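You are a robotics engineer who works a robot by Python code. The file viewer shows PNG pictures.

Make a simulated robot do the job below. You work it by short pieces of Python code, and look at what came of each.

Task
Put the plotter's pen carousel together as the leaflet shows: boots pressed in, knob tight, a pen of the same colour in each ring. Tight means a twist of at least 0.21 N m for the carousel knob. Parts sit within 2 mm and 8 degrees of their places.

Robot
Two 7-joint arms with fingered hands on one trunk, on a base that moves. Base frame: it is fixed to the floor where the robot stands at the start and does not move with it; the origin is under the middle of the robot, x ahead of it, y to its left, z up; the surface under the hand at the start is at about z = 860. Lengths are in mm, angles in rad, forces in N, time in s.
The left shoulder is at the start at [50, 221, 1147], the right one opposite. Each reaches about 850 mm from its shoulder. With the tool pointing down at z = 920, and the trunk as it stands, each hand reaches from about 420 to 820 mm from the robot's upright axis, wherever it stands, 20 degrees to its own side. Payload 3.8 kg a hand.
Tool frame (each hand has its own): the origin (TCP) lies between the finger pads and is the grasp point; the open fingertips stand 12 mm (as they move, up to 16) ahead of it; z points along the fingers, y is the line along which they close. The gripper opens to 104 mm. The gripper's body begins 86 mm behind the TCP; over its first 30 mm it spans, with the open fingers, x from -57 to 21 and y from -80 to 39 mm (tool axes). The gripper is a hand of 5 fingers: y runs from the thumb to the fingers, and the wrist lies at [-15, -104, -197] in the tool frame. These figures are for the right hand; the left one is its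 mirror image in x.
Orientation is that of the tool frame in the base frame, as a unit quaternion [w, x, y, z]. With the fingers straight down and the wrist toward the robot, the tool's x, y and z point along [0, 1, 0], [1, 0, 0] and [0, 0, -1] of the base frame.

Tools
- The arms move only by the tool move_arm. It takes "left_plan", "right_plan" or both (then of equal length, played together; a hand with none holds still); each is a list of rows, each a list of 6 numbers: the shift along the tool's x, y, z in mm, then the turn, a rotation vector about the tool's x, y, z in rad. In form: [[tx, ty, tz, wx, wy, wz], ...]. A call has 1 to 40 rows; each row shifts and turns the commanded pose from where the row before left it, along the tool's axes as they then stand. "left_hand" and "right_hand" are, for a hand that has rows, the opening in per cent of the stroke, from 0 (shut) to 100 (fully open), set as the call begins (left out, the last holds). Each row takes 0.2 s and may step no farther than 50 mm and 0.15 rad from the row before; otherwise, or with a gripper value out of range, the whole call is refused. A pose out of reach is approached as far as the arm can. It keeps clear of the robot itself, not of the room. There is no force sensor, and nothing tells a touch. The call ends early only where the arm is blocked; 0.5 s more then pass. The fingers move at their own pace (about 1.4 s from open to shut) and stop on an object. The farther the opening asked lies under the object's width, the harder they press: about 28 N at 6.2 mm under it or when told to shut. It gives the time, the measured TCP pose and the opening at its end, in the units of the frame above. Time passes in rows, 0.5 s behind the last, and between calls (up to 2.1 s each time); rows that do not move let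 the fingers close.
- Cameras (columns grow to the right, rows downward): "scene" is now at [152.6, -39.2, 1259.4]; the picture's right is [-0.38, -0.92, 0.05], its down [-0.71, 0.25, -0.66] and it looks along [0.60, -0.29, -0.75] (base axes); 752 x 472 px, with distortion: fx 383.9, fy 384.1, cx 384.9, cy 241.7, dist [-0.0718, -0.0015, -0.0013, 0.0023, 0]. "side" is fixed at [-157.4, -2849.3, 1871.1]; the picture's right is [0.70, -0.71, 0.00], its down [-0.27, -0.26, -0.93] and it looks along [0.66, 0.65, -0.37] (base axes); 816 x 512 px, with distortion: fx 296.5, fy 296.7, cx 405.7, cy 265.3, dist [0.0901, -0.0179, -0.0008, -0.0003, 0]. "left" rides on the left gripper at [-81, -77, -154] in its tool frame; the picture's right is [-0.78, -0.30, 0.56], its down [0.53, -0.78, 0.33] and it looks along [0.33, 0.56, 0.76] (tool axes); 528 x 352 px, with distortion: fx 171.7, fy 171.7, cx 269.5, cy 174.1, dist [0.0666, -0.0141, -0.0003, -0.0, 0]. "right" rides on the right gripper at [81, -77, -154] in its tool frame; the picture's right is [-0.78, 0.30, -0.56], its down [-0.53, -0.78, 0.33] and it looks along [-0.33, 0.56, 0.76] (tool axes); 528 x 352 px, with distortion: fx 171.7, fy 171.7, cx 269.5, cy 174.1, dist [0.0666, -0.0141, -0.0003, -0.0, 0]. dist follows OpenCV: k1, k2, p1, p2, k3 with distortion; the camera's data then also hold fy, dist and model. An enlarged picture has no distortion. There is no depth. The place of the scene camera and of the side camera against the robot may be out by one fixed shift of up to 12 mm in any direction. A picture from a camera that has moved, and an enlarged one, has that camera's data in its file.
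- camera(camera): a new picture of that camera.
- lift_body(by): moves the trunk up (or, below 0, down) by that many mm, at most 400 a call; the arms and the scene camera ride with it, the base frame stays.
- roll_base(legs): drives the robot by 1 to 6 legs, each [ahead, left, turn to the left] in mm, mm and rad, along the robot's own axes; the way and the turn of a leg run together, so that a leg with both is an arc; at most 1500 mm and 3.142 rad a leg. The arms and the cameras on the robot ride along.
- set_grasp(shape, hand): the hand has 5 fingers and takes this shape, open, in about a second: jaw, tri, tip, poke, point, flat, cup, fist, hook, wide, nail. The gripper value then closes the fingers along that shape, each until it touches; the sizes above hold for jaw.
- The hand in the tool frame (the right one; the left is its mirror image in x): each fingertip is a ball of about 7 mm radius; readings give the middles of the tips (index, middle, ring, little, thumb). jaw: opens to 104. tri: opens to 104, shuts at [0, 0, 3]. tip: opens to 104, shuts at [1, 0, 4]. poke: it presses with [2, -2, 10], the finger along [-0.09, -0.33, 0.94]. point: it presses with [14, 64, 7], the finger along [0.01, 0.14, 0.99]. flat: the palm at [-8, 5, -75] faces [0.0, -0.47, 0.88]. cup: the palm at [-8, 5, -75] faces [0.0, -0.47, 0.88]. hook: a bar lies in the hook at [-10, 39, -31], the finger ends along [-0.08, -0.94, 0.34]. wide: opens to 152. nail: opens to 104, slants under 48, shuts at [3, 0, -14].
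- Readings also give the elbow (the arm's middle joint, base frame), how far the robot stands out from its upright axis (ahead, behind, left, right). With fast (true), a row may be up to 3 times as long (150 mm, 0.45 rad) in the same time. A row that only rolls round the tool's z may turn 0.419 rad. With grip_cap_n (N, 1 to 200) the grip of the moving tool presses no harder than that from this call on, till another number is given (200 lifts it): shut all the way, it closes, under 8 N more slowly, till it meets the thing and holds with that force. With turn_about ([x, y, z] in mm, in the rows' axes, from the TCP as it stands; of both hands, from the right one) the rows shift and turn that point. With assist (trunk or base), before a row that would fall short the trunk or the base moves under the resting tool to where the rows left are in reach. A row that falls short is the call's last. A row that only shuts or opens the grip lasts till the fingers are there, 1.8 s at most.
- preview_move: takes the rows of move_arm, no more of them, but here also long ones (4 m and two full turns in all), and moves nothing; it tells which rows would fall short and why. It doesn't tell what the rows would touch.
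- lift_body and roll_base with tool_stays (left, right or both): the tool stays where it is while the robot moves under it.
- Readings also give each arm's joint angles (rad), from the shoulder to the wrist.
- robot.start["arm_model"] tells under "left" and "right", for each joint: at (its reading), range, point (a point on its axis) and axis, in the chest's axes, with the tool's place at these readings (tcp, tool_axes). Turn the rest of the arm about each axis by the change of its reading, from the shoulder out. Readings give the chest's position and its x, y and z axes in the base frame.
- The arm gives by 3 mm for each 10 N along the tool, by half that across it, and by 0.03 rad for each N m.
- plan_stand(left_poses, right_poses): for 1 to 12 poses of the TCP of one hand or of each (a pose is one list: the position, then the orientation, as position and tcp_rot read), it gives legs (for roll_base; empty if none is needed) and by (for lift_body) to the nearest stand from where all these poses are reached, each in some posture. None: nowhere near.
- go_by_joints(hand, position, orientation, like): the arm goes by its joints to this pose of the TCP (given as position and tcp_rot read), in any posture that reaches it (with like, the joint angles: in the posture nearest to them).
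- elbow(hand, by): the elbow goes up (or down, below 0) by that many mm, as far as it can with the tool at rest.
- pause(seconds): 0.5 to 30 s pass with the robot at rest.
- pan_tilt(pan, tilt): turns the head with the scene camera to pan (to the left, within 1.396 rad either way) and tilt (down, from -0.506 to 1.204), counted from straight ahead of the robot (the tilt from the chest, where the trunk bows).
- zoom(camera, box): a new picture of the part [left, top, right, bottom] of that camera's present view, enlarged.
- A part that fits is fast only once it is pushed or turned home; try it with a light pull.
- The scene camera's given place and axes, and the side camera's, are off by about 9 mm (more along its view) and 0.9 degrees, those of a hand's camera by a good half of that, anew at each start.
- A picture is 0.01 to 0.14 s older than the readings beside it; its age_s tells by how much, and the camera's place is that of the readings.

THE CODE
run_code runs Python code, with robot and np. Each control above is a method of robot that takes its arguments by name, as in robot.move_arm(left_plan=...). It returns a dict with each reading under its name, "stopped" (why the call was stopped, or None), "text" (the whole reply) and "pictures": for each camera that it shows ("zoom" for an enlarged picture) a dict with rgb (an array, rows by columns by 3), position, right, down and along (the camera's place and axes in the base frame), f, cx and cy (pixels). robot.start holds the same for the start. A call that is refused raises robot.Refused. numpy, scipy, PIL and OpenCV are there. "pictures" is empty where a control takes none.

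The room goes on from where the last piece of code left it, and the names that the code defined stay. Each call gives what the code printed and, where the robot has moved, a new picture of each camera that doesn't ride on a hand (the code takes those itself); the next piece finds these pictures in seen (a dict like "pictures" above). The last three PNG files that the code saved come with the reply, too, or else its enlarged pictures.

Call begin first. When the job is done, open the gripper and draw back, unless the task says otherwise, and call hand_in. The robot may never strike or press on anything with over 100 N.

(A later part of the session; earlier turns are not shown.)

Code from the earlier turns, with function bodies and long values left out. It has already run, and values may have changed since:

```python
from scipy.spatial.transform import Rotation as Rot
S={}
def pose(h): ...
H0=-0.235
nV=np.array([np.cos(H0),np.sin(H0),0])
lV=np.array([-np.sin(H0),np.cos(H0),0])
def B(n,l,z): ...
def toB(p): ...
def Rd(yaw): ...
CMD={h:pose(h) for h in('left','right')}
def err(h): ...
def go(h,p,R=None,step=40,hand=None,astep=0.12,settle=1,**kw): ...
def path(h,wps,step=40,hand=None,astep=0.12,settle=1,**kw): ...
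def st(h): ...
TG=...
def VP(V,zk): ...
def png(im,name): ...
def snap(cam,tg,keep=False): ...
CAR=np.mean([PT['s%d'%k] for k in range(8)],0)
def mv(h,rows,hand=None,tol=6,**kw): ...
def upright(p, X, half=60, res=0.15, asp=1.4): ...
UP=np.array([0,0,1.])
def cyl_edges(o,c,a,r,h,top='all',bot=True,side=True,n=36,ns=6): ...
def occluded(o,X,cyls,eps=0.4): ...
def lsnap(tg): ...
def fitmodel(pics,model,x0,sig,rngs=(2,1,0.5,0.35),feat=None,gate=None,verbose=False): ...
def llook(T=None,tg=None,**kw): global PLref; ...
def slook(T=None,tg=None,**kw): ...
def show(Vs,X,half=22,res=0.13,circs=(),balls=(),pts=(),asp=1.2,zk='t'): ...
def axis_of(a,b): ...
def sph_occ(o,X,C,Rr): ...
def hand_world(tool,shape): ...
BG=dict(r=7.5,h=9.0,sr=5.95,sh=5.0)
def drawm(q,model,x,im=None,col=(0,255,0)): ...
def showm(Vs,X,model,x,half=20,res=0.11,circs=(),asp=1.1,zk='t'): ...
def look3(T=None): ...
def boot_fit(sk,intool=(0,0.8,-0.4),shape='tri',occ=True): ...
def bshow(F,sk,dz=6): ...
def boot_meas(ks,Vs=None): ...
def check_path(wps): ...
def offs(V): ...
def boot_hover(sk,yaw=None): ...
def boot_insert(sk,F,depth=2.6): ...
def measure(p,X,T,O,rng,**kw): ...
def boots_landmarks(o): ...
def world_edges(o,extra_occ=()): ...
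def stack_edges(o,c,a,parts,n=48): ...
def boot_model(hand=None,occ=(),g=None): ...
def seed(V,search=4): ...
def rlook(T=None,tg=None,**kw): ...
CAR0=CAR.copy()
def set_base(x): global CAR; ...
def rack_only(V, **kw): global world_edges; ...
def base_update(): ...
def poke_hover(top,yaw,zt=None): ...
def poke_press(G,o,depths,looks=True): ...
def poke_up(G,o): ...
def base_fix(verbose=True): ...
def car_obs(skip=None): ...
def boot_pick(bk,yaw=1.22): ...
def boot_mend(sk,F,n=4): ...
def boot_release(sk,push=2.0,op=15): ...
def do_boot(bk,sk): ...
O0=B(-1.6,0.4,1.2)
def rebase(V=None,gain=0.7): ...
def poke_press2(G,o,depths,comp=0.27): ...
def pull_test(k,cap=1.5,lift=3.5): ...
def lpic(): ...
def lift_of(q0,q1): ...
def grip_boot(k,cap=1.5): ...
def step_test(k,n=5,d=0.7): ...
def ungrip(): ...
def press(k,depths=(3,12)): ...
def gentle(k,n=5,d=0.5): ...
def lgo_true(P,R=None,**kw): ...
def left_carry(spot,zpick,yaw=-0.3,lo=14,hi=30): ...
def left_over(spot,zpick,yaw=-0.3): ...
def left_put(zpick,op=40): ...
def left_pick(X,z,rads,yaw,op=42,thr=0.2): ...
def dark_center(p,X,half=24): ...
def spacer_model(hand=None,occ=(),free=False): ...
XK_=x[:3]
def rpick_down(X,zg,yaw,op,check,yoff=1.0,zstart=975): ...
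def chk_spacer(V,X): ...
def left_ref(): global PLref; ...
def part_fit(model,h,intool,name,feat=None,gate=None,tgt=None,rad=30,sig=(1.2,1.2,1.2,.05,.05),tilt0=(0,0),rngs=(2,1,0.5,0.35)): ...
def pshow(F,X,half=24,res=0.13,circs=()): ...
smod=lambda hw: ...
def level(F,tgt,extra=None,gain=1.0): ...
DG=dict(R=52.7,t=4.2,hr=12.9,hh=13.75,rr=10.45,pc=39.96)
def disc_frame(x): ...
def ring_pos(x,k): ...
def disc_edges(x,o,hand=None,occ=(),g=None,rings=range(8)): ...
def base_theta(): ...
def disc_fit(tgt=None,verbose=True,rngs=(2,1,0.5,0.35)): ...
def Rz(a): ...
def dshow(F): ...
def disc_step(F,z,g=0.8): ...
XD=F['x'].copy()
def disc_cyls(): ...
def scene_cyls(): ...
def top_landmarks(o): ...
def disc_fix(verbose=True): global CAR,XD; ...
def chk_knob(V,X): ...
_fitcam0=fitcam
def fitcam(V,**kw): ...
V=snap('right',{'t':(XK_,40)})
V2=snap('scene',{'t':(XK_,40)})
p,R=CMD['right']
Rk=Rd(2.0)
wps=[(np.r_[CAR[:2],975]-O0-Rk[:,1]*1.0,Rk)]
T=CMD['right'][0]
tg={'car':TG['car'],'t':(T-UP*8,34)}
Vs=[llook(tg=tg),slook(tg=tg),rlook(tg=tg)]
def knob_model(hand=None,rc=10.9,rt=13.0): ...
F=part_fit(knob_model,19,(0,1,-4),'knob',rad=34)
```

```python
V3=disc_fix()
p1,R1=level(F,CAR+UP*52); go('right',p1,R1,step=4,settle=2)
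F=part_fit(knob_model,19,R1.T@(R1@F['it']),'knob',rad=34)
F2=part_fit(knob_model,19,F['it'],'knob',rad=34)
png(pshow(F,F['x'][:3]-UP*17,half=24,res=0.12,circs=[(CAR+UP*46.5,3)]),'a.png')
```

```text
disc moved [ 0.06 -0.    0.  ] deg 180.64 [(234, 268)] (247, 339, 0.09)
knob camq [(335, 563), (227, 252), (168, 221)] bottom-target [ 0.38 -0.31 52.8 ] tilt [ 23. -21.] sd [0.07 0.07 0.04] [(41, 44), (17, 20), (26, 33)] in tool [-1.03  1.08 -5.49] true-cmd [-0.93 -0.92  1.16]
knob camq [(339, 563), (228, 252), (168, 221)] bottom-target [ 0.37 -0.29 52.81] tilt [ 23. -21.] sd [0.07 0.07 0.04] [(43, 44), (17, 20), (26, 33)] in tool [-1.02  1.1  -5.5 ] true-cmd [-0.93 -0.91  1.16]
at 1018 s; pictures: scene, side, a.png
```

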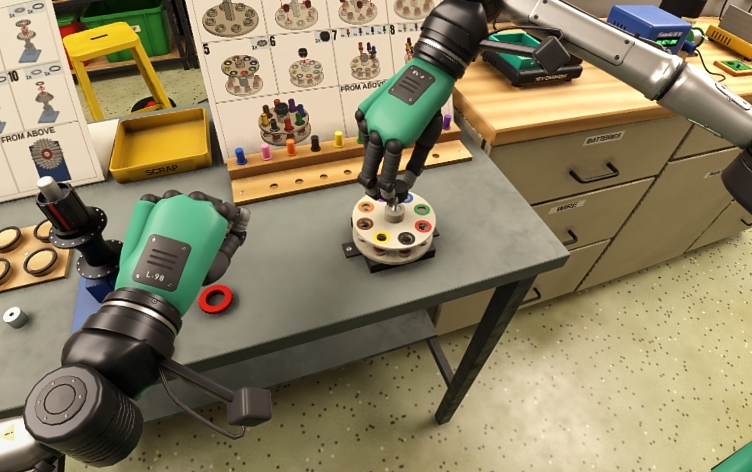

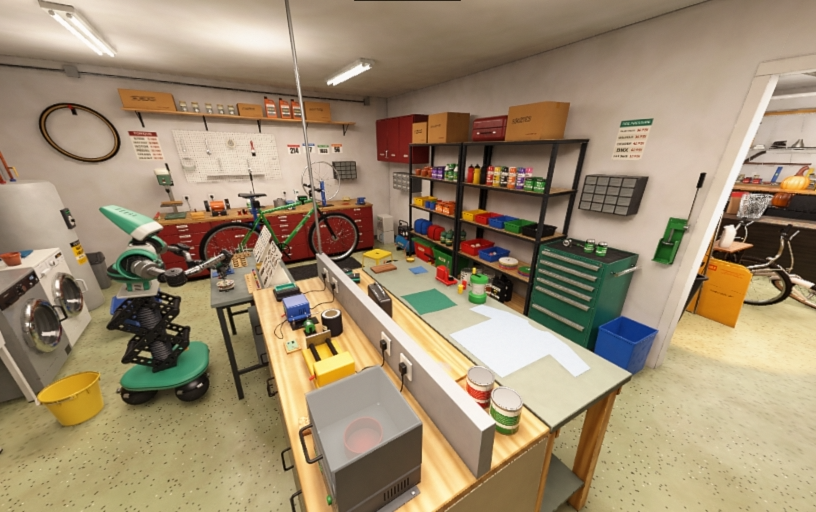

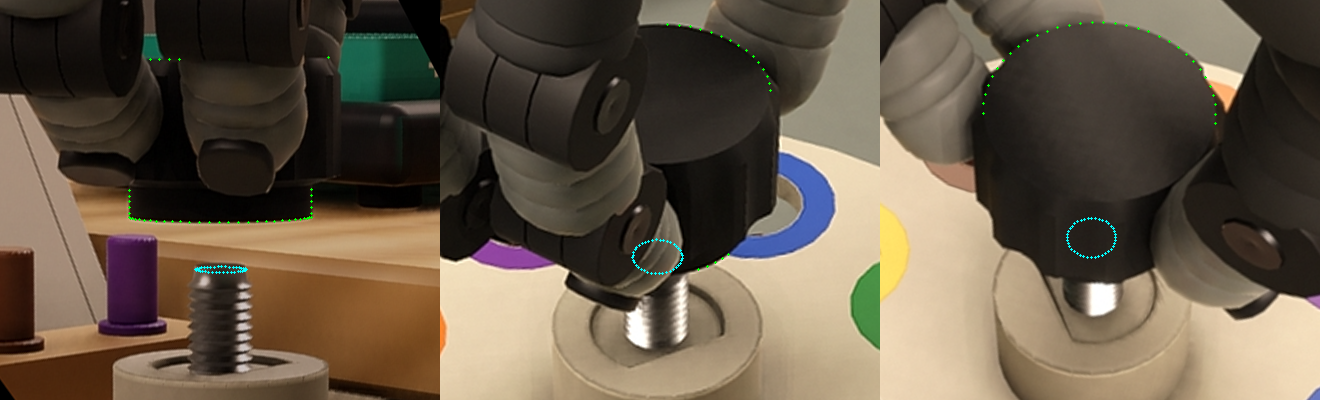

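```python
p1,R1=level(F2,CAR+UP*49,gain=0.5); go('right',p1,R1,step=2,settle=2)
F=part_fit(knob_model,19,F2['it'],'knob',rad=34)
d=(CAR-F['bot'])*[1,1,0]*0.7
go('right',CMD['right'][0]+d-UP*(F['bot'][2]-CAR[2]-45.5),None,step=1,settle=2)
F=part_fit(knob_model,19,F['it'],'knob',rad=34); st('right')
png(pshow(F,F['x'][:3]-UP*17,half=24,res=0.12,circs=[(CAR+UP*46.5,3)]),'a.png')
```

```text
knob camq [(328, 557), (218, 239), (167, 218)] bottom-target [-0.3   1.26 48.44] tilt [ 14. -26.] sd [0.07 0.07 0.04] [(40, 43), (17, 19), (29, 32)] in tool [-0.99  0.82 -5.52] true-cmd [-1.3   0.37  0.57]
knob camq [(333, 548), (218, 240), (176, 220)] bottom-target [ 0.16  0.16 46.28] tilt [ 14. -26.] sd [0.07 0.07 0.04] [(40, 43), (18, 19), (28, 32)] in tool [-0.97  0.82 -5.53] true-cmd [-1.04  0.17  1.35]
right t 1020.4 cmdB [ 462.6 -311.3  948. ] err [-1.3  0.7  0.2] [ 9.  3. -2.] open 22.4 J [ 1.4   0.98 -1.16  1.65  2.03 -1.54 -1.35] elb [ 230. -568. 1102.]
at 1020 s; pictures: scene, side, a.png
```

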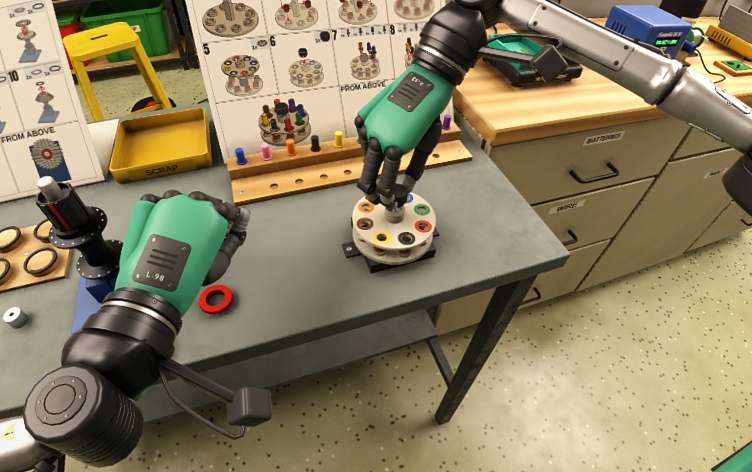

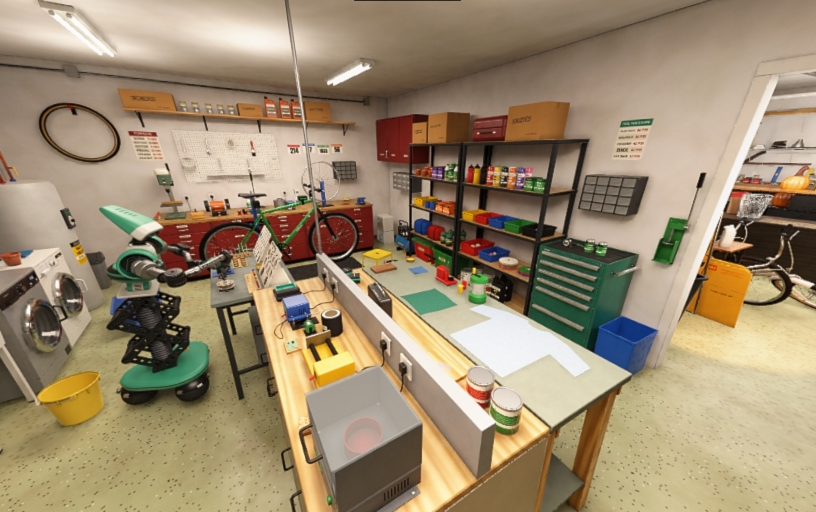

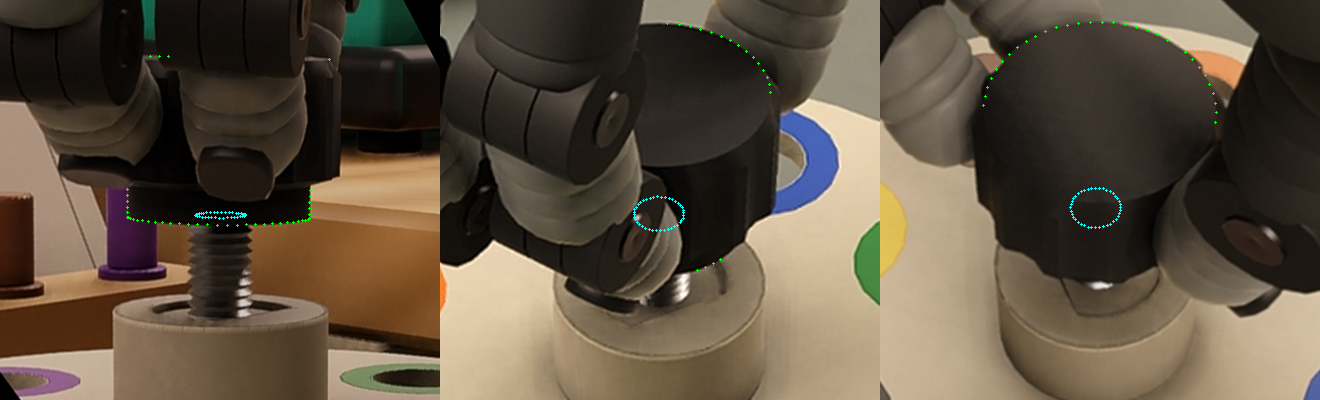

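```python
o0=F['o'][2]-0.4
for i in range(6):
    go('right',CMD['right'][0]-UP*1.5,None,step=0.8,settle=1)
    F=part_fit(knob_model,19,F['it'],'knob',rad=34); lag=F['o'][2]-o0; print('  lag',round(lag,2))
    if lag>1.5: break
st('right')
png(pshow(F,F['x'][:3]-UP*17,half=24,res=0.12,circs=[(CAR+UP*46.5,3)]),'a.png')
```

```text
knob camq [(327, 546), (210, 234), (171, 215)] bottom-target [-0.29  0.63 44.49] tilt [ 12. -27.] sd [0.08 0.08 0.04] [(34, 43), (17, 19), (26, 32)] in tool [-0.95  0.83 -5.52] true-cmd [-1.5   0.62  1.06]
  lag 0.11
knob camq [(320, 542), (207, 232), (159, 207)] bottom-target [-0.1  -0.05 43.11] tilt [  9. -12.] sd [0.07 0.08 0.04] [(33, 41), (16, 18), (26, 33)] in tool [-1.52  1.18 -5.53] true-cmd [-1.74 -0.34  1.15]
  lag 0.23
knob camq [(324, 541), (210, 233), (169, 209)] bottom-target [ 0.45  0.67 41.66] tilt [19. -9.] sd [0.08 0.08 0.04] [(34, 41), (15, 18), (27, 32)] in tool [-1.59  1.2  -5.53] true-cmd [-1.07  0.38  1.2 ]
  lag 0.28
knob camq [(332, 531), (185, 227), (162, 206)] bottom-target [ 0.1   0.23 39.63] tilt [ 7. -9.] sd [0.08 0.08 0.04] [(33, 40), (17, 18), (25, 32)] in tool [-1.08  1.12 -5.54] true-cmd [-1.2   0.22  0.68]
  lag -0.25
knob camq [(322, 531), (198, 225), (161, 208)] bottom-target [ 0.09  0.23 39.61] tilt [ 6. -7.] sd [0.08 0.08 0.04] [(28, 40), (17, 18), (25, 32)] in tool [-1.25  1.05 -5.62] true-cmd [-1.39  0.26  2.08]
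  lag 1.23
knob camq [(335, 528), (198, 225), (162, 206)] bottom-target [ 0.08  0.23 39.65] tilt [ 7. -9.] sd [0.09 0.08 0.05] [(28, 40), (16, 18), (27, 32)] in tool [-1.18  1.05 -6.1 ] true-cmd [-1.3   0.27  3.14]
  lag 2.77
right t 1025.0 cmdB [ 462.6 -311.3  939. ] err [-2.3 -0.2  2.9] [9. 3. 0.] open 22.6 J [ 1.38  0.98 -1.17  1.65  2.02 -1.53 -1.36] elb [ 228. -568. 1098.]
at 1025 s; pictures: scene, side, a.png
```

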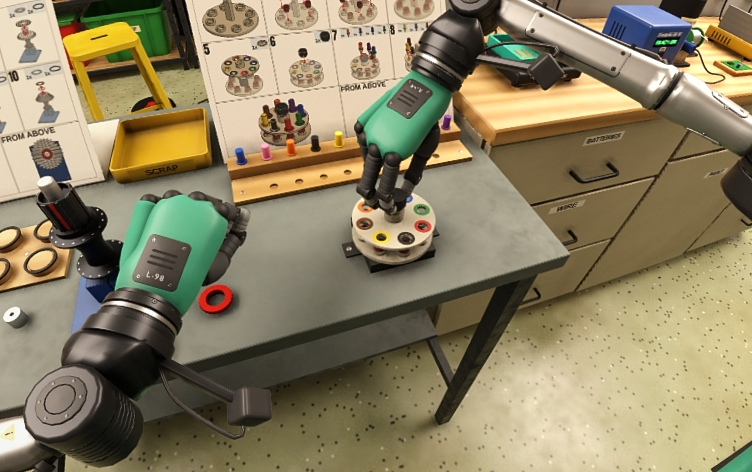

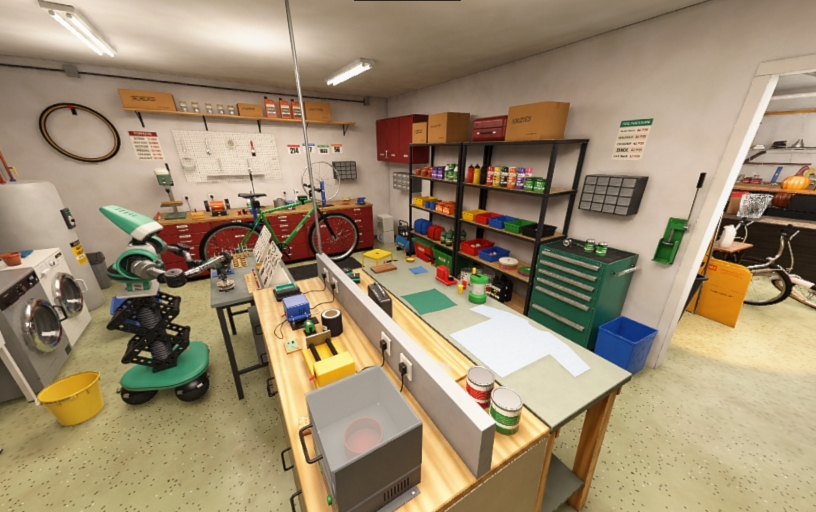

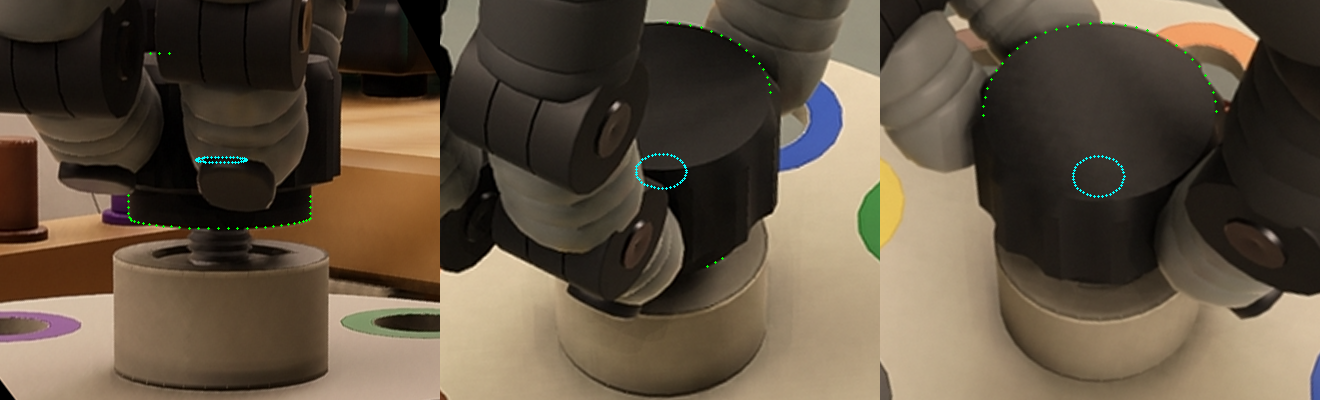

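```python
def cur_yaw():
    R=CMD['right'][1]; y=R[:,1]; a=np.arctan2(y[1],y[0])-H0
    return (a-0.9+np.pi)%(2*np.pi)-np.pi+0.9
def turn_wps(dy,dz,it,da=0.14):
    p,R=CMD['right']; c=p+R@np.array(it); n=int(np.ceil(abs(dy)/da)); w=[]
    for i in range(1,n+1):
        Q=Rot.from_rotvec(UP*dy*i/n).as_matrix(); w.append((c+Q@(p-c)+UP*dz*i/n,Q@R))
    return w
IT=F['it'].copy()
go('right',CMD['right'][0]+UP*0.8,None,step=0.8,settle=0)
print(cur_yaw())
w=turn_wps(-1.25,-0.2,IT); check_path(w); path('right',w,astep=0.149); F=part_fit(knob_model,19,IT,'knob',rad=34); st('right')
w=turn_wps(-1.2,-0.2,IT); check_path(w); path('right',w,astep=0.149); F=part_fit(knob_model,19,IT,'knob',rad=34); st('right')
png(pshow(F,F['x'][:3]-UP*17,half=24,res=0.12),'a.png'); print(cur_yaw())
```

```text
2.0001306283861795
knob camq [(303, 527), (145, 241), (129, 223)] bottom-target [-0.    0.21 39.49] tilt [-1.  1.] sd [0.07 0.06 0.03] [(60, 67), (43, 47), (22, 32)] in tool [-0.84  1.37 -6.18] true-cmd [-1.51 -0.03  2.32]
right t 1028.2 cmdB [ 461.5 -310.1  939.6] err [-0.9 -0.   2.8] [10.  1.  1.] open 22.8 J [ 1.37  1.29 -1.22  2.17  1.39 -1.    0.13] elb [ 151. -617. 1121.]
knob camq [(300, 532), (171, 255), (116, 203)] bottom-target [-0.08  0.11 39.19] tilt [4. 1.] sd [0.06 0.11 0.04] [(44, 51), (3, 5), (26, 32)] in tool [-0.5   0.65 -6.33] true-cmd [-1.43 -0.46  2.09]
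right t 1030.4 cmdB [ 462.3 -308.7  939.4] err [-0.8  0.2  1.3] [ 9. -1. -1.] open 23.8 J [ 1.44  0.98 -1.3   2.25  0.83 -1.77  1.57] elb [ 229. -569. 1100.]
-0.44986937161385254
at 1030 s; pictures: scene, side, a.png
```

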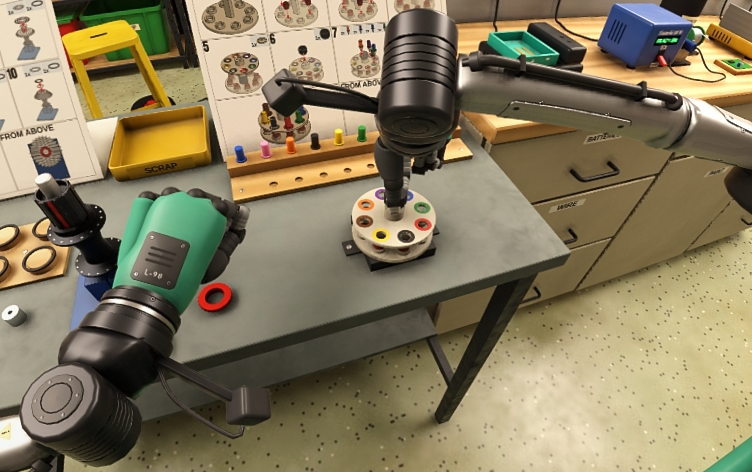

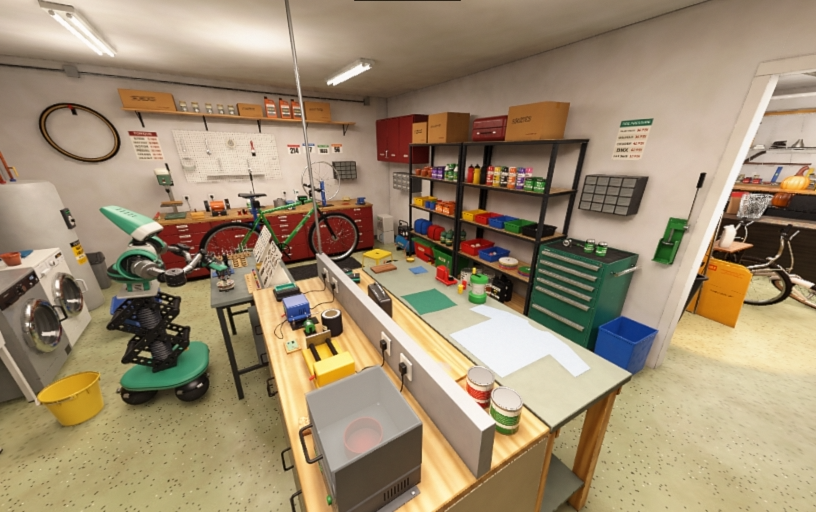

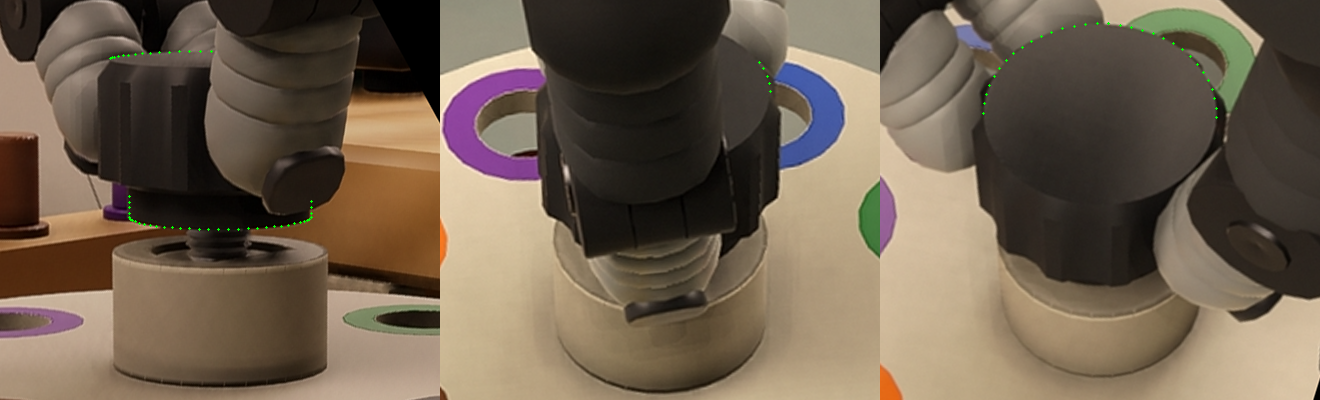

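```python
KH=[F['bot'][2]-CAR[2]]
def kpose(yaw,h,o=O0):
    R=Rd(yaw); top=CAR+UP*(h+19); return top-R@np.array([-0.6,1.0,-6.5])-o,R
def kfit():
    F=part_fit(lambda hw:knob_model(hw),19,(-0.6,1,-6.5),'knob',rad=34,sig=(1.2,1.2,1.2,.01,.01)); return F
def kback(y1,h,o):
    mv('right',[[0]*6]*2,hand=40)
    y0=cur_yaw(); n=int(np.ceil(abs(y1-y0)/0.148)); w=[kpose(y0+(y1-y0)*i/n,h,o) for i in range(1,n+1)]
    path('right',w,astep=0.149,settle=1)
def kturn(y1,h,o,pitch=1.25,da=0.148,push=0.3):
    y0=cur_yaw(); n=int(np.ceil(abs(y1-y0)/da)); w=[kpose(y0+(y1-y0)*i/n,h-push+(y1-y0)*i/n*pitch/2/np.pi,o) for i in range(1,n+1)]
    path('right',w,astep=0.149,settle=1)
OK_=B(-1.4,0.0,1.0)
for s in range(3):
    kback(2.1,KH[-1],OK_); V=rlook(tg={'car':TG['car'],'t':(CAR+UP*55,34)}); print('free offset',toB(offs(V)),V['q'])
    mv('right',[[0]*6],hand=0,grip_cap_n=14); print('open',S['right_opening'])
    kturn(-0.45,KH[-1],OK_); F=kfit(); KH.append(F['bot'][2]-CAR[2]); st('right')
print(np.round(KH,2)); png(pshow(F,F['x'][:3]-UP*17,half=24,res=0.12),'a.png')
```

```text
free offset [-2.02 -1.27  1.74] (131, 225, 0.12)
open 20.3
knob camq [(173, 534), (81, 256), (78, 199)] bottom-target [ 1.78  2.09 38.88] tilt [-3.  3.] sd [0.1  0.14 0.06] [(29, 51), (2, 4), (6, 32)] in tool [-0.43  0.82 -6.22] true-cmd [0.42 1.96 1.79]
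right t 1042.1 cmdB [ 462.2 -308.8  939.5] err [0.5 1.4 2.1] [ 6. -1. -1.] open 20.6 J [ 1.41  1.02 -1.29  2.27  0.81 -1.72  1.58] elb [ 222. -576. 1105.]
free offset [-2.09 -0.18  1.36] (135, 223, 0.13)
open 23.1
knob camq [(221, 537), (172, 255), (149, 199)] bottom-target [-0.08 -0.11 38.21] tilt [-3. -3.] sd [0.06 0.1  0.05] [(40, 51), (5, 8), (29, 33)] in tool [-2.    0.37 -5.04] true-cmd [-0.35  0.82  2.6 ]
right t 1054.5 cmdB [ 462.2 -308.8  939.2] err [-0.3  1.3  3.5] [ 3. -0. -6.] open 21.7 J [ 1.42  1.01 -1.29  2.27  0.82 -1.73  1.59] elb [ 223. -572. 1103.]
free offset [-2.08  0.05  3.16] (148, 230, 0.1)
open 21.4
knob camq [(303, 540), (179, 257), (103, 202)] bottom-target [ 0.29 -0.19 39.33] tilt [-1. -4.] sd [0.08 0.14 0.06] [(33, 51), (3, 5), (11, 32)] in tool [-0.56  0.53 -6.18] true-cmd [-0.71 -0.47  3.25]
right t 1066.3 cmdB [ 462.2 -308.8  938.6] err [-0.1  0.1  3.3] [ 7. -2. -3.] open 19.6 J [ 1.44  1.02 -1.31  2.27  0.83 -1.72  1.59] elb [ 224. -574. 1102.]
[39.19 38.88 38.21 39.33]
at 1066 s; pictures: scene, side, a.png
```

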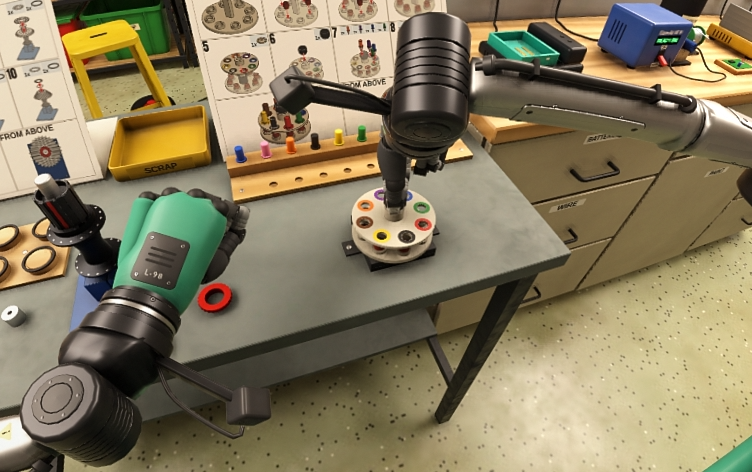

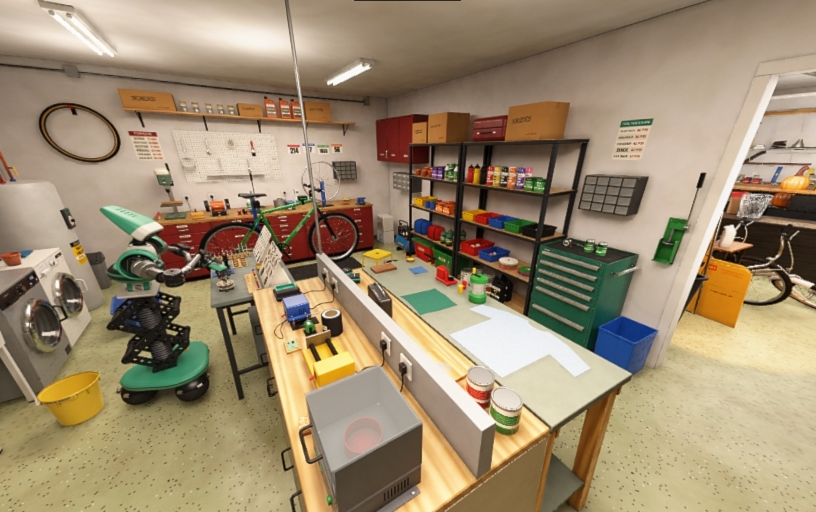

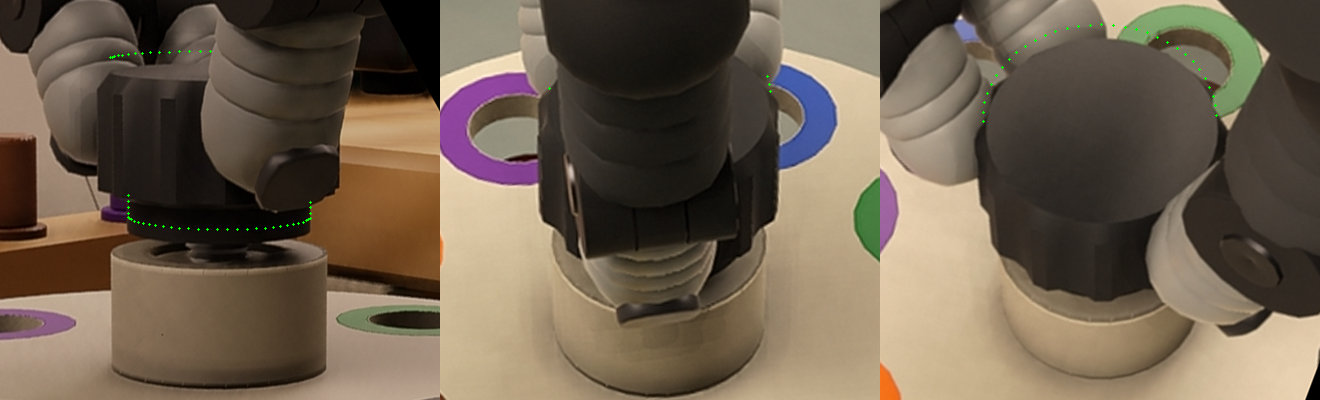

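```python
def kfit2(hg,free=False):
    tg={'car':TG['car'],'t':(CAR+UP*47,34)}
    Vs=[llook(tg=tg),slook(tg=tg),rlook(tg=tg)]; p,R=Vs[2]['tool']
    mod=knob_model(hand_world((p,R),'tri')); best=None
    for dh in (0,-0.8,0.8):
        x,sd,q=fitmodel([VP(V,'t') for V in Vs],mod,np.r_[CAR+UP*(hg+dh+19),0,0],(.6,.6,1,.005,.005),rngs=(1,0.5,0.35))
        if best is None or sum(a[0] for a in q)>best[0]: best=(sum(a[0] for a in q),x,q)
    _,x,q=best; h=x[2]-19-CAR[2]
    print('knob h %.2f'%h,'xy',toB(x[:3]-CAR)[:2],q,'camq',[V['q'][:2] for V in Vs],'in tool',R.T@(x[:3]-p),'true-cmd',toB(offs(Vs[2])))
    return dict(Vs=Vs,x=x,mod=mod,h=h,off=offs(Vs[2]))
kback(1.0,37.7,B(-1.6,0,2.5)); V3=disc_fix(); F=kfit2(37.7); st('right')
png(pshow(F,CAR+UP*38,half=24,res=0.12),'a.png')
png(upright(VP(F['Vs'][0],'car'),CAR0+UP*8,48,0.15,1.7)['rgb'],'b.png')
```

```text
disc moved [0.01 0.69 0.  ] deg 181.25 [(215, 267)] (220, 329, 0.09)
knob h 37.75 xy [-0.15  0.16] [(52, 68), (46, 47), (28, 32)] camq [(325, 532), (218, 261), (184, 233)] in tool [ 0.59  1.34 -5.22] true-cmd [-0.93 -0.04  3.82]
right t 1070.9 cmdB [ 462.  -310.3  937.4] err [-0.6 -0.5  4.2] [9. 5. 5.] open 42.2 J [ 1.36  1.26 -1.22  2.05  1.67 -1.01 -0.29] elb [ 162. -613. 1119.]
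at 1071 s; pictures: scene, side, a.png, b.png
```

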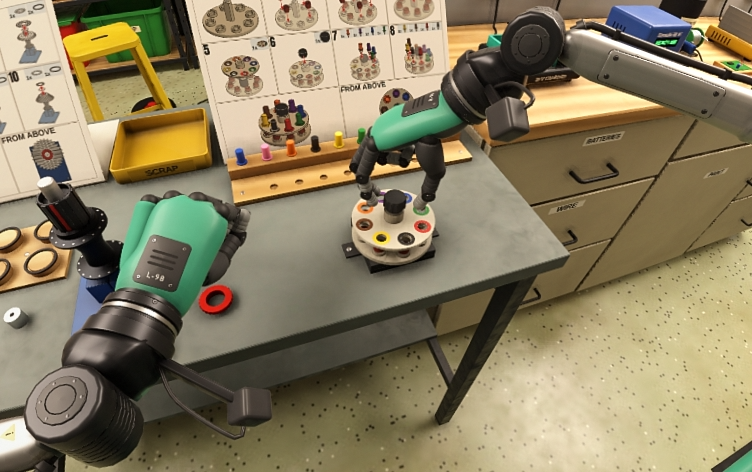

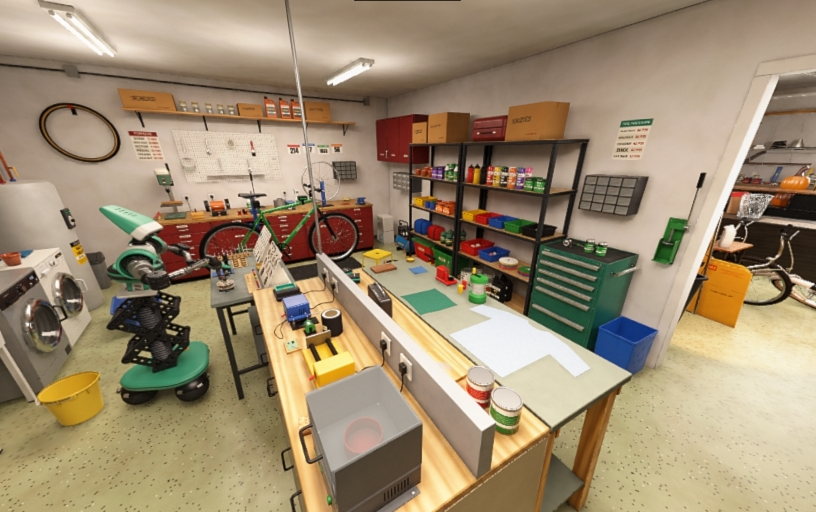

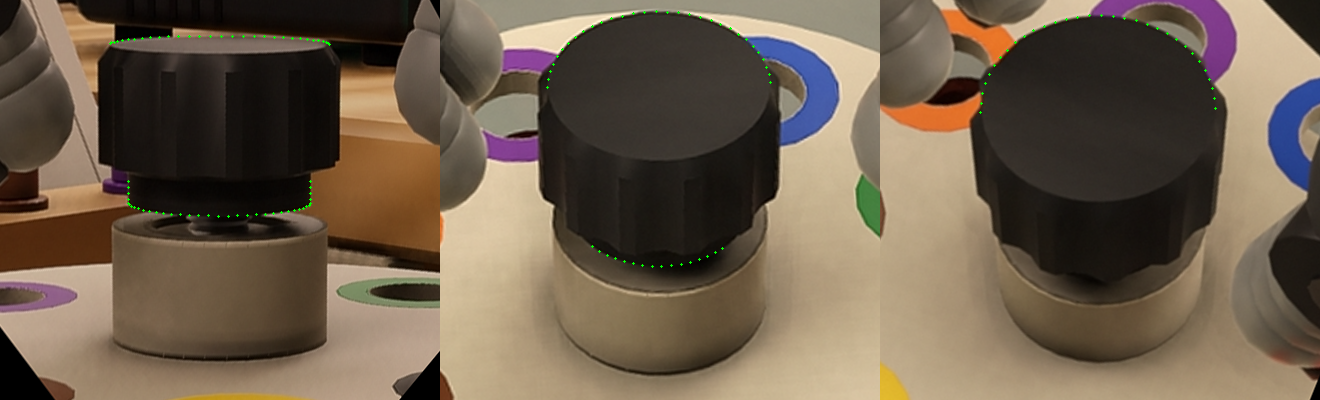

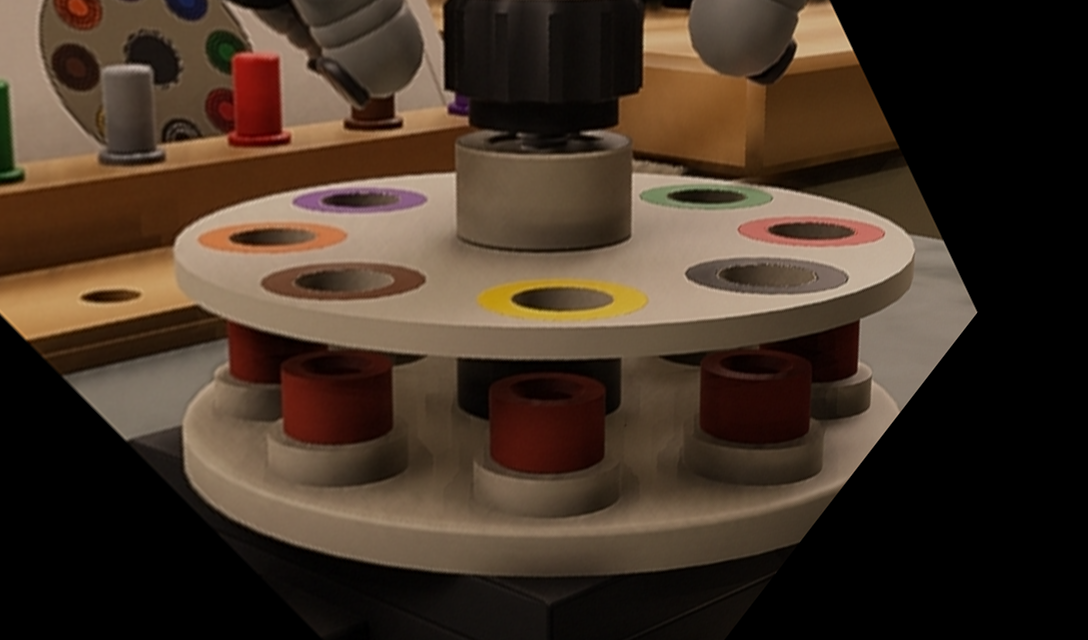

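```python
print(BG,DG)
def base_model(x,o):
    c=CAR+nV*x[0]+lV*x[1]; E=[]; cy=[(XD[:3],UP,DG['R'],DG['t']),(XD[:3]-UP*DG['t'],UP,12,22)]
    P=[c+40*(np.cos(x[2]+k*np.pi/4)*nV+np.sin(x[2]+k*np.pi/4)*lV) for k in range(8)]
    for k in (1,2,3,4,5):
        E+= [cyl_edges(o,P[k]+UP*9,UP,7.5,8,top=None,bot=False,ns=10),cyl_edges(o,P[k],UP,9.5,5,top=None,bot=False,ns=6)]
        cy+=[(P[k]+UP*9,UP,7.2,9),(P[k],UP,9.2,5)]
    X,T,O,K=[np.concatenate(z) for z in zip(*E)]; m=~occluded(o,X,cy); return X[m],T[m],O[m]
def rel_angle(V=None,show_=False):
    V=V or llook(tg={'car':TG['car'],'t':(CAR+UP*10,50)}); p=VP(V,'car'); hw=hand_world(pose('right'),'tri'); best=None
    for th in (0,-0.02,0.02):
        xb,sd,qb=fitmodel([p],base_model,[0,0,th],[.15,.15,.03],rngs=(1.2,0.6,0.35))
        if best is None or qb[0][0]>best[1][0][0]: best=(xb,qb)
    xb,qb=best
    xd,sd,qd=fitmodel([p],lambda x,o:disc_edges(x,o,hw,disc_cyls()[1:]),XD,[.15,.15,.1,.001,.001,.04],rngs=(1.5,0.8,0.5,0.35))
    print('base deg %.2f'%np.degrees(xb[2]),xb[:2],qb,'disc deg %.2f'%(np.degrees(xd[5])-180),qd,'rel %.2f'%(np.degrees(xd[5]-xb[2])-180))
    if show_:
        q=upright(p,CAR0+UP*10,42,0.13,1.7); png(drawm(q,base_model,xb),'b.png')
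    return np.degrees(xd[5]-xb[2])-180
rel_angle(show_=True)
```

```text
{'r': 7.5, 'h': 9.0, 'sr': 5.9, 'sh': 4.6} {'R': 54.0, 't': 4.0, 'hr': 12.9, 'hh': 13.75, 'rr': 10.75, 'pc': 39.96}
base deg -1.37 [0.09 0.05] [(95, 135)] disc deg 1.37 [(238, 315)] rel 2.74
at 1071 s; pictures: b.png
```

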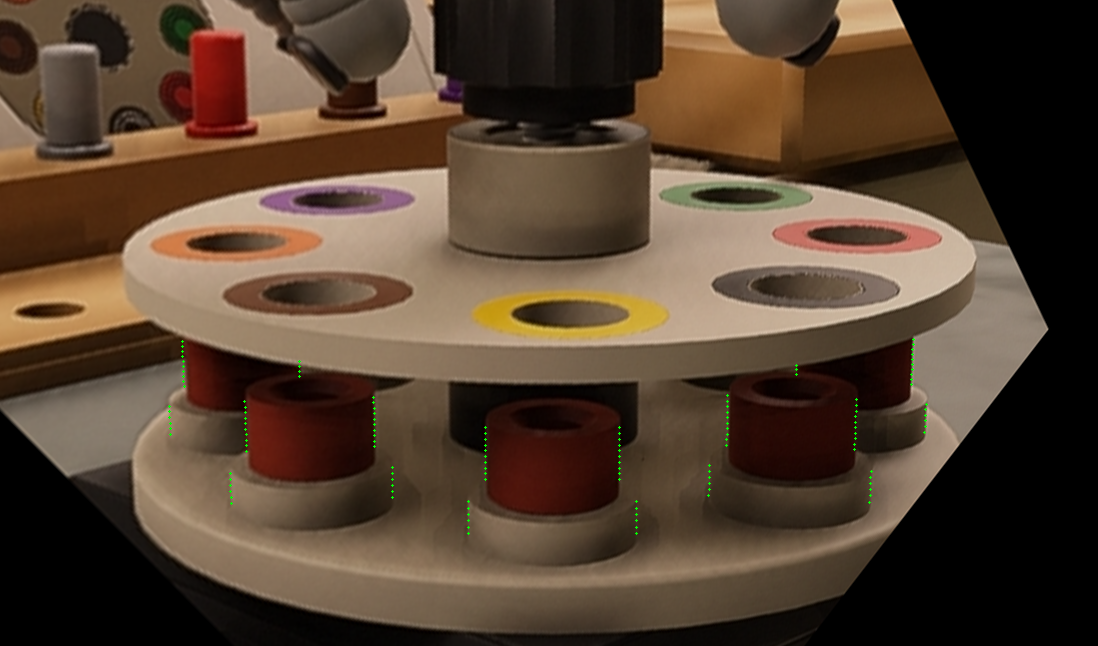

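```python
KH=[37.75]; OK_=B(-1.2,-0.1,3.6)
def stroke(cap=14,y0=2.1,y1=-0.45,fit=True):
    global OK_
    kback(y0,KH[-1],OK_); disc_fix(False); F=kfit2(KH[-1]); 
    if abs(F['h']-KH[-1])<0.9: KH[-1]=F['h']
    if F['Vs'][2]['q'][0]>90:
        d=toB(F['off']-OK_); OK_=OK_+B(0.35*(d[0]+0.4),0.35*d[1],0.8*d[2])
    go('right',*kpose(y0,KH[-1],OK_),step=2,settle=0)
    mv('right',[[0]*6],hand=0,grip_cap_n=cap); op=S['right_opening']
    kturn(y1,KH[-1],OK_); KH.append(KH[-1]-(y0-y1)*1.2/2/np.pi); print('open',op,S['right_opening'],'err',err('right')[0].round(1),(err('right')[1]*1000).round())
for s in range(4): stroke()
kback(1.0,KH[-1],OK_); V3=disc_fix(); F=kfit2(KH[-1]); KH[-1]=F['h']; rel_angle(F['Vs'][0]); print(np.round(KH,2))
png(pshow(F,CAR+UP*38,half=24,res=0.12),'a.png')
```

```text
knob h 37.68 xy [-0.    0.07] [(33, 37), (19, 21), (27, 32)] camq [(317, 492), (185, 218), (170, 225)] in tool [-1.7   1.29 -6.52] true-cmd [-1.85 -0.72  3.49]
open 22.7 21.4 err [ 0.  -1.   4.5] [10.  0. -6.]
knob h 37.19 xy [-0.06  0.14] [(35, 41), (21, 24), (27, 32)] camq [(309, 493), (189, 219), (163, 218)] in tool [-0.59 -0.12 -5.64] true-cmd [-1.96  0.06  4.37]
open 21.2 19.9 err [-1.  -0.7  3.6] [ 7. -2. -3.]
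knob h 36.65 xy [-0.01  0.09] [(29, 38), (18, 22), (28, 32)] camq [(304, 498), (189, 220), (164, 223)] in tool [-1.28  1.1  -6.42] true-cmd [-2.01 -0.4   4.2 ]
STOPPED None cmd [ 462.39 -308.58  933.8 ] err (array([-1.76, -0.05,  5.8 ]), array([ 0.  , -0.  , -0.01]))
Traceback (most recent call last):
  File "code123", line 10, in stroke
    kturn(y1,KH[-1],OK_); KH.append(KH[-1]-(y0-y1)*1.2/2/np.pi); print('open',op,S['right_opening'],'err',err('right')[0].round(1),(err('right')[1]*1000).round())
    ~~~~~^^^^^^^^^^^^^^^
  File "code119", line 12, in kturn
    path('right',w,astep=0.149,settle=1)
    ~~~~^^^^^^^^^^^^^^^^^^^^^^^^^^^^^^^^
  File "code12", line 38, in path
    return mv(h,plan(h,wps,step,astep)+[[0]*6]*settle,hand,**kw)
  File "code28", line 13, in mv
    print('STOPPED',r['stopped'],'cmd',toB(CMD[h][0]),'err',e); raise Stop(str(r['stopped']))
                                                                ^^^^^^^^^^^^^^^^^^^^^^^^^^^^^
Stop: None
at 1104 s; pictures: scene, side, 3706_zoom.png, 3708_zoom.png, 3709_zoom.png
```

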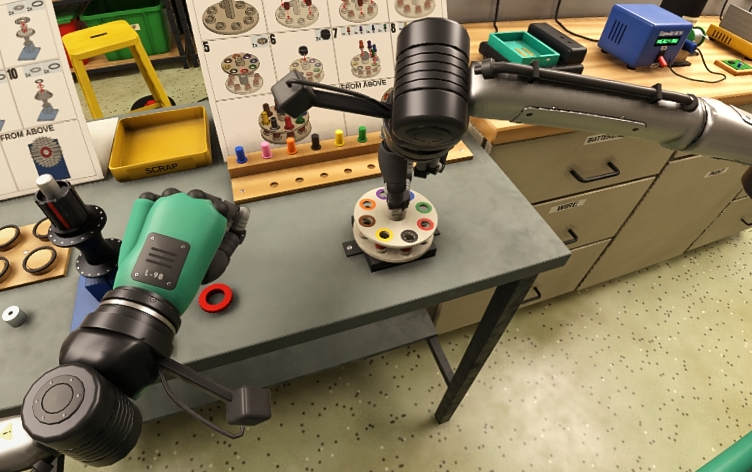

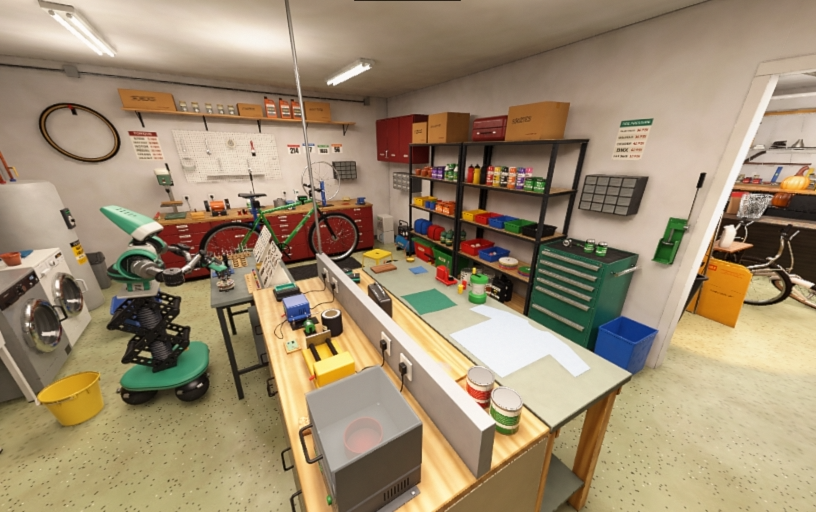

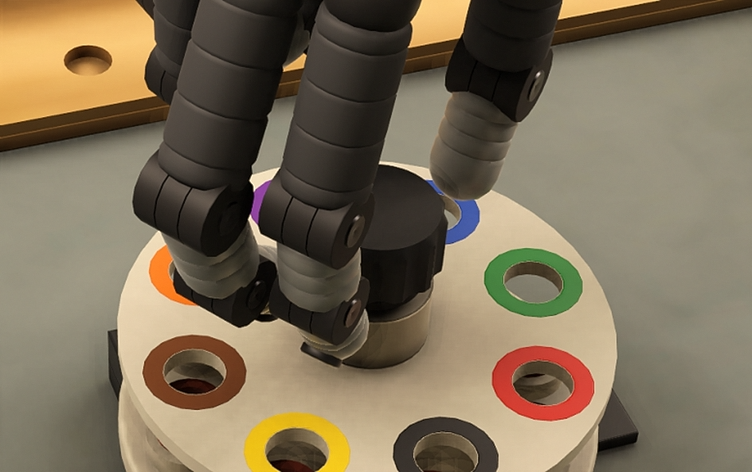

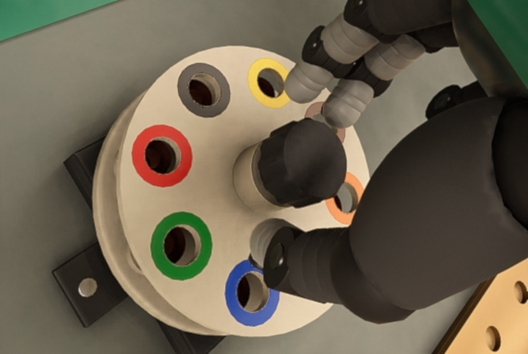

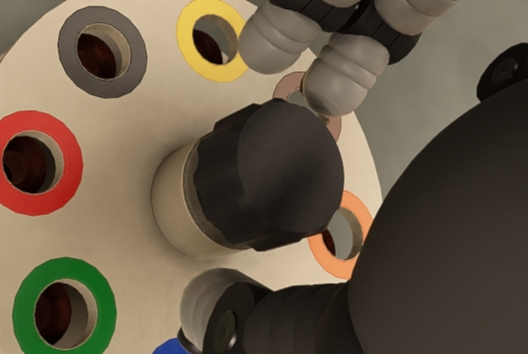

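```python
CMD['right']=(CMD['right'][0]+UP*3.0,CMD['right'][1]); OK_=OK_-UP*3.0; KH.append(KH[-1]-0.5)
V=lsnap({'car':TG['car']}); a=upright(VP(V,'car'),CAR0+UP*10,50,0.2,1.4)['rgb']
kback(1.0,KH[-1],OK_); V3=disc_fix(); F=kfit2(KH[-1]); KH[-1]=F['h']; rel_angle(F['Vs'][0]); print(np.round(KH,2))
png(np.hstack([a,upright(VP(F['Vs'][0],'car'),CAR0+UP*10,50,0.2,1.4)['rgb']]),'b.png')
png(pshow(F,CAR+UP*38,half=24,res=0.12),'a.png')
```

```text
disc moved [-0.18  0.15  0.  ] deg 181.91 [(215, 265)] (217, 351, 0.1)
knob h 36.17 xy [-0.02  0.  ] [(56, 68), (41, 47), (28, 32)] camq [(288, 500), (215, 256), (183, 227)] in tool [-0.26  2.1  -5.93] true-cmd [-1.99 -1.15  1.78]
base deg -1.33 [0.14 0.03] [(93, 135)] disc deg 1.88 [(231, 315)] rel 3.22
[37.68 37.19 36.65 36.17]
at 1108 s; pictures: scene, side, b.png, a.png
```

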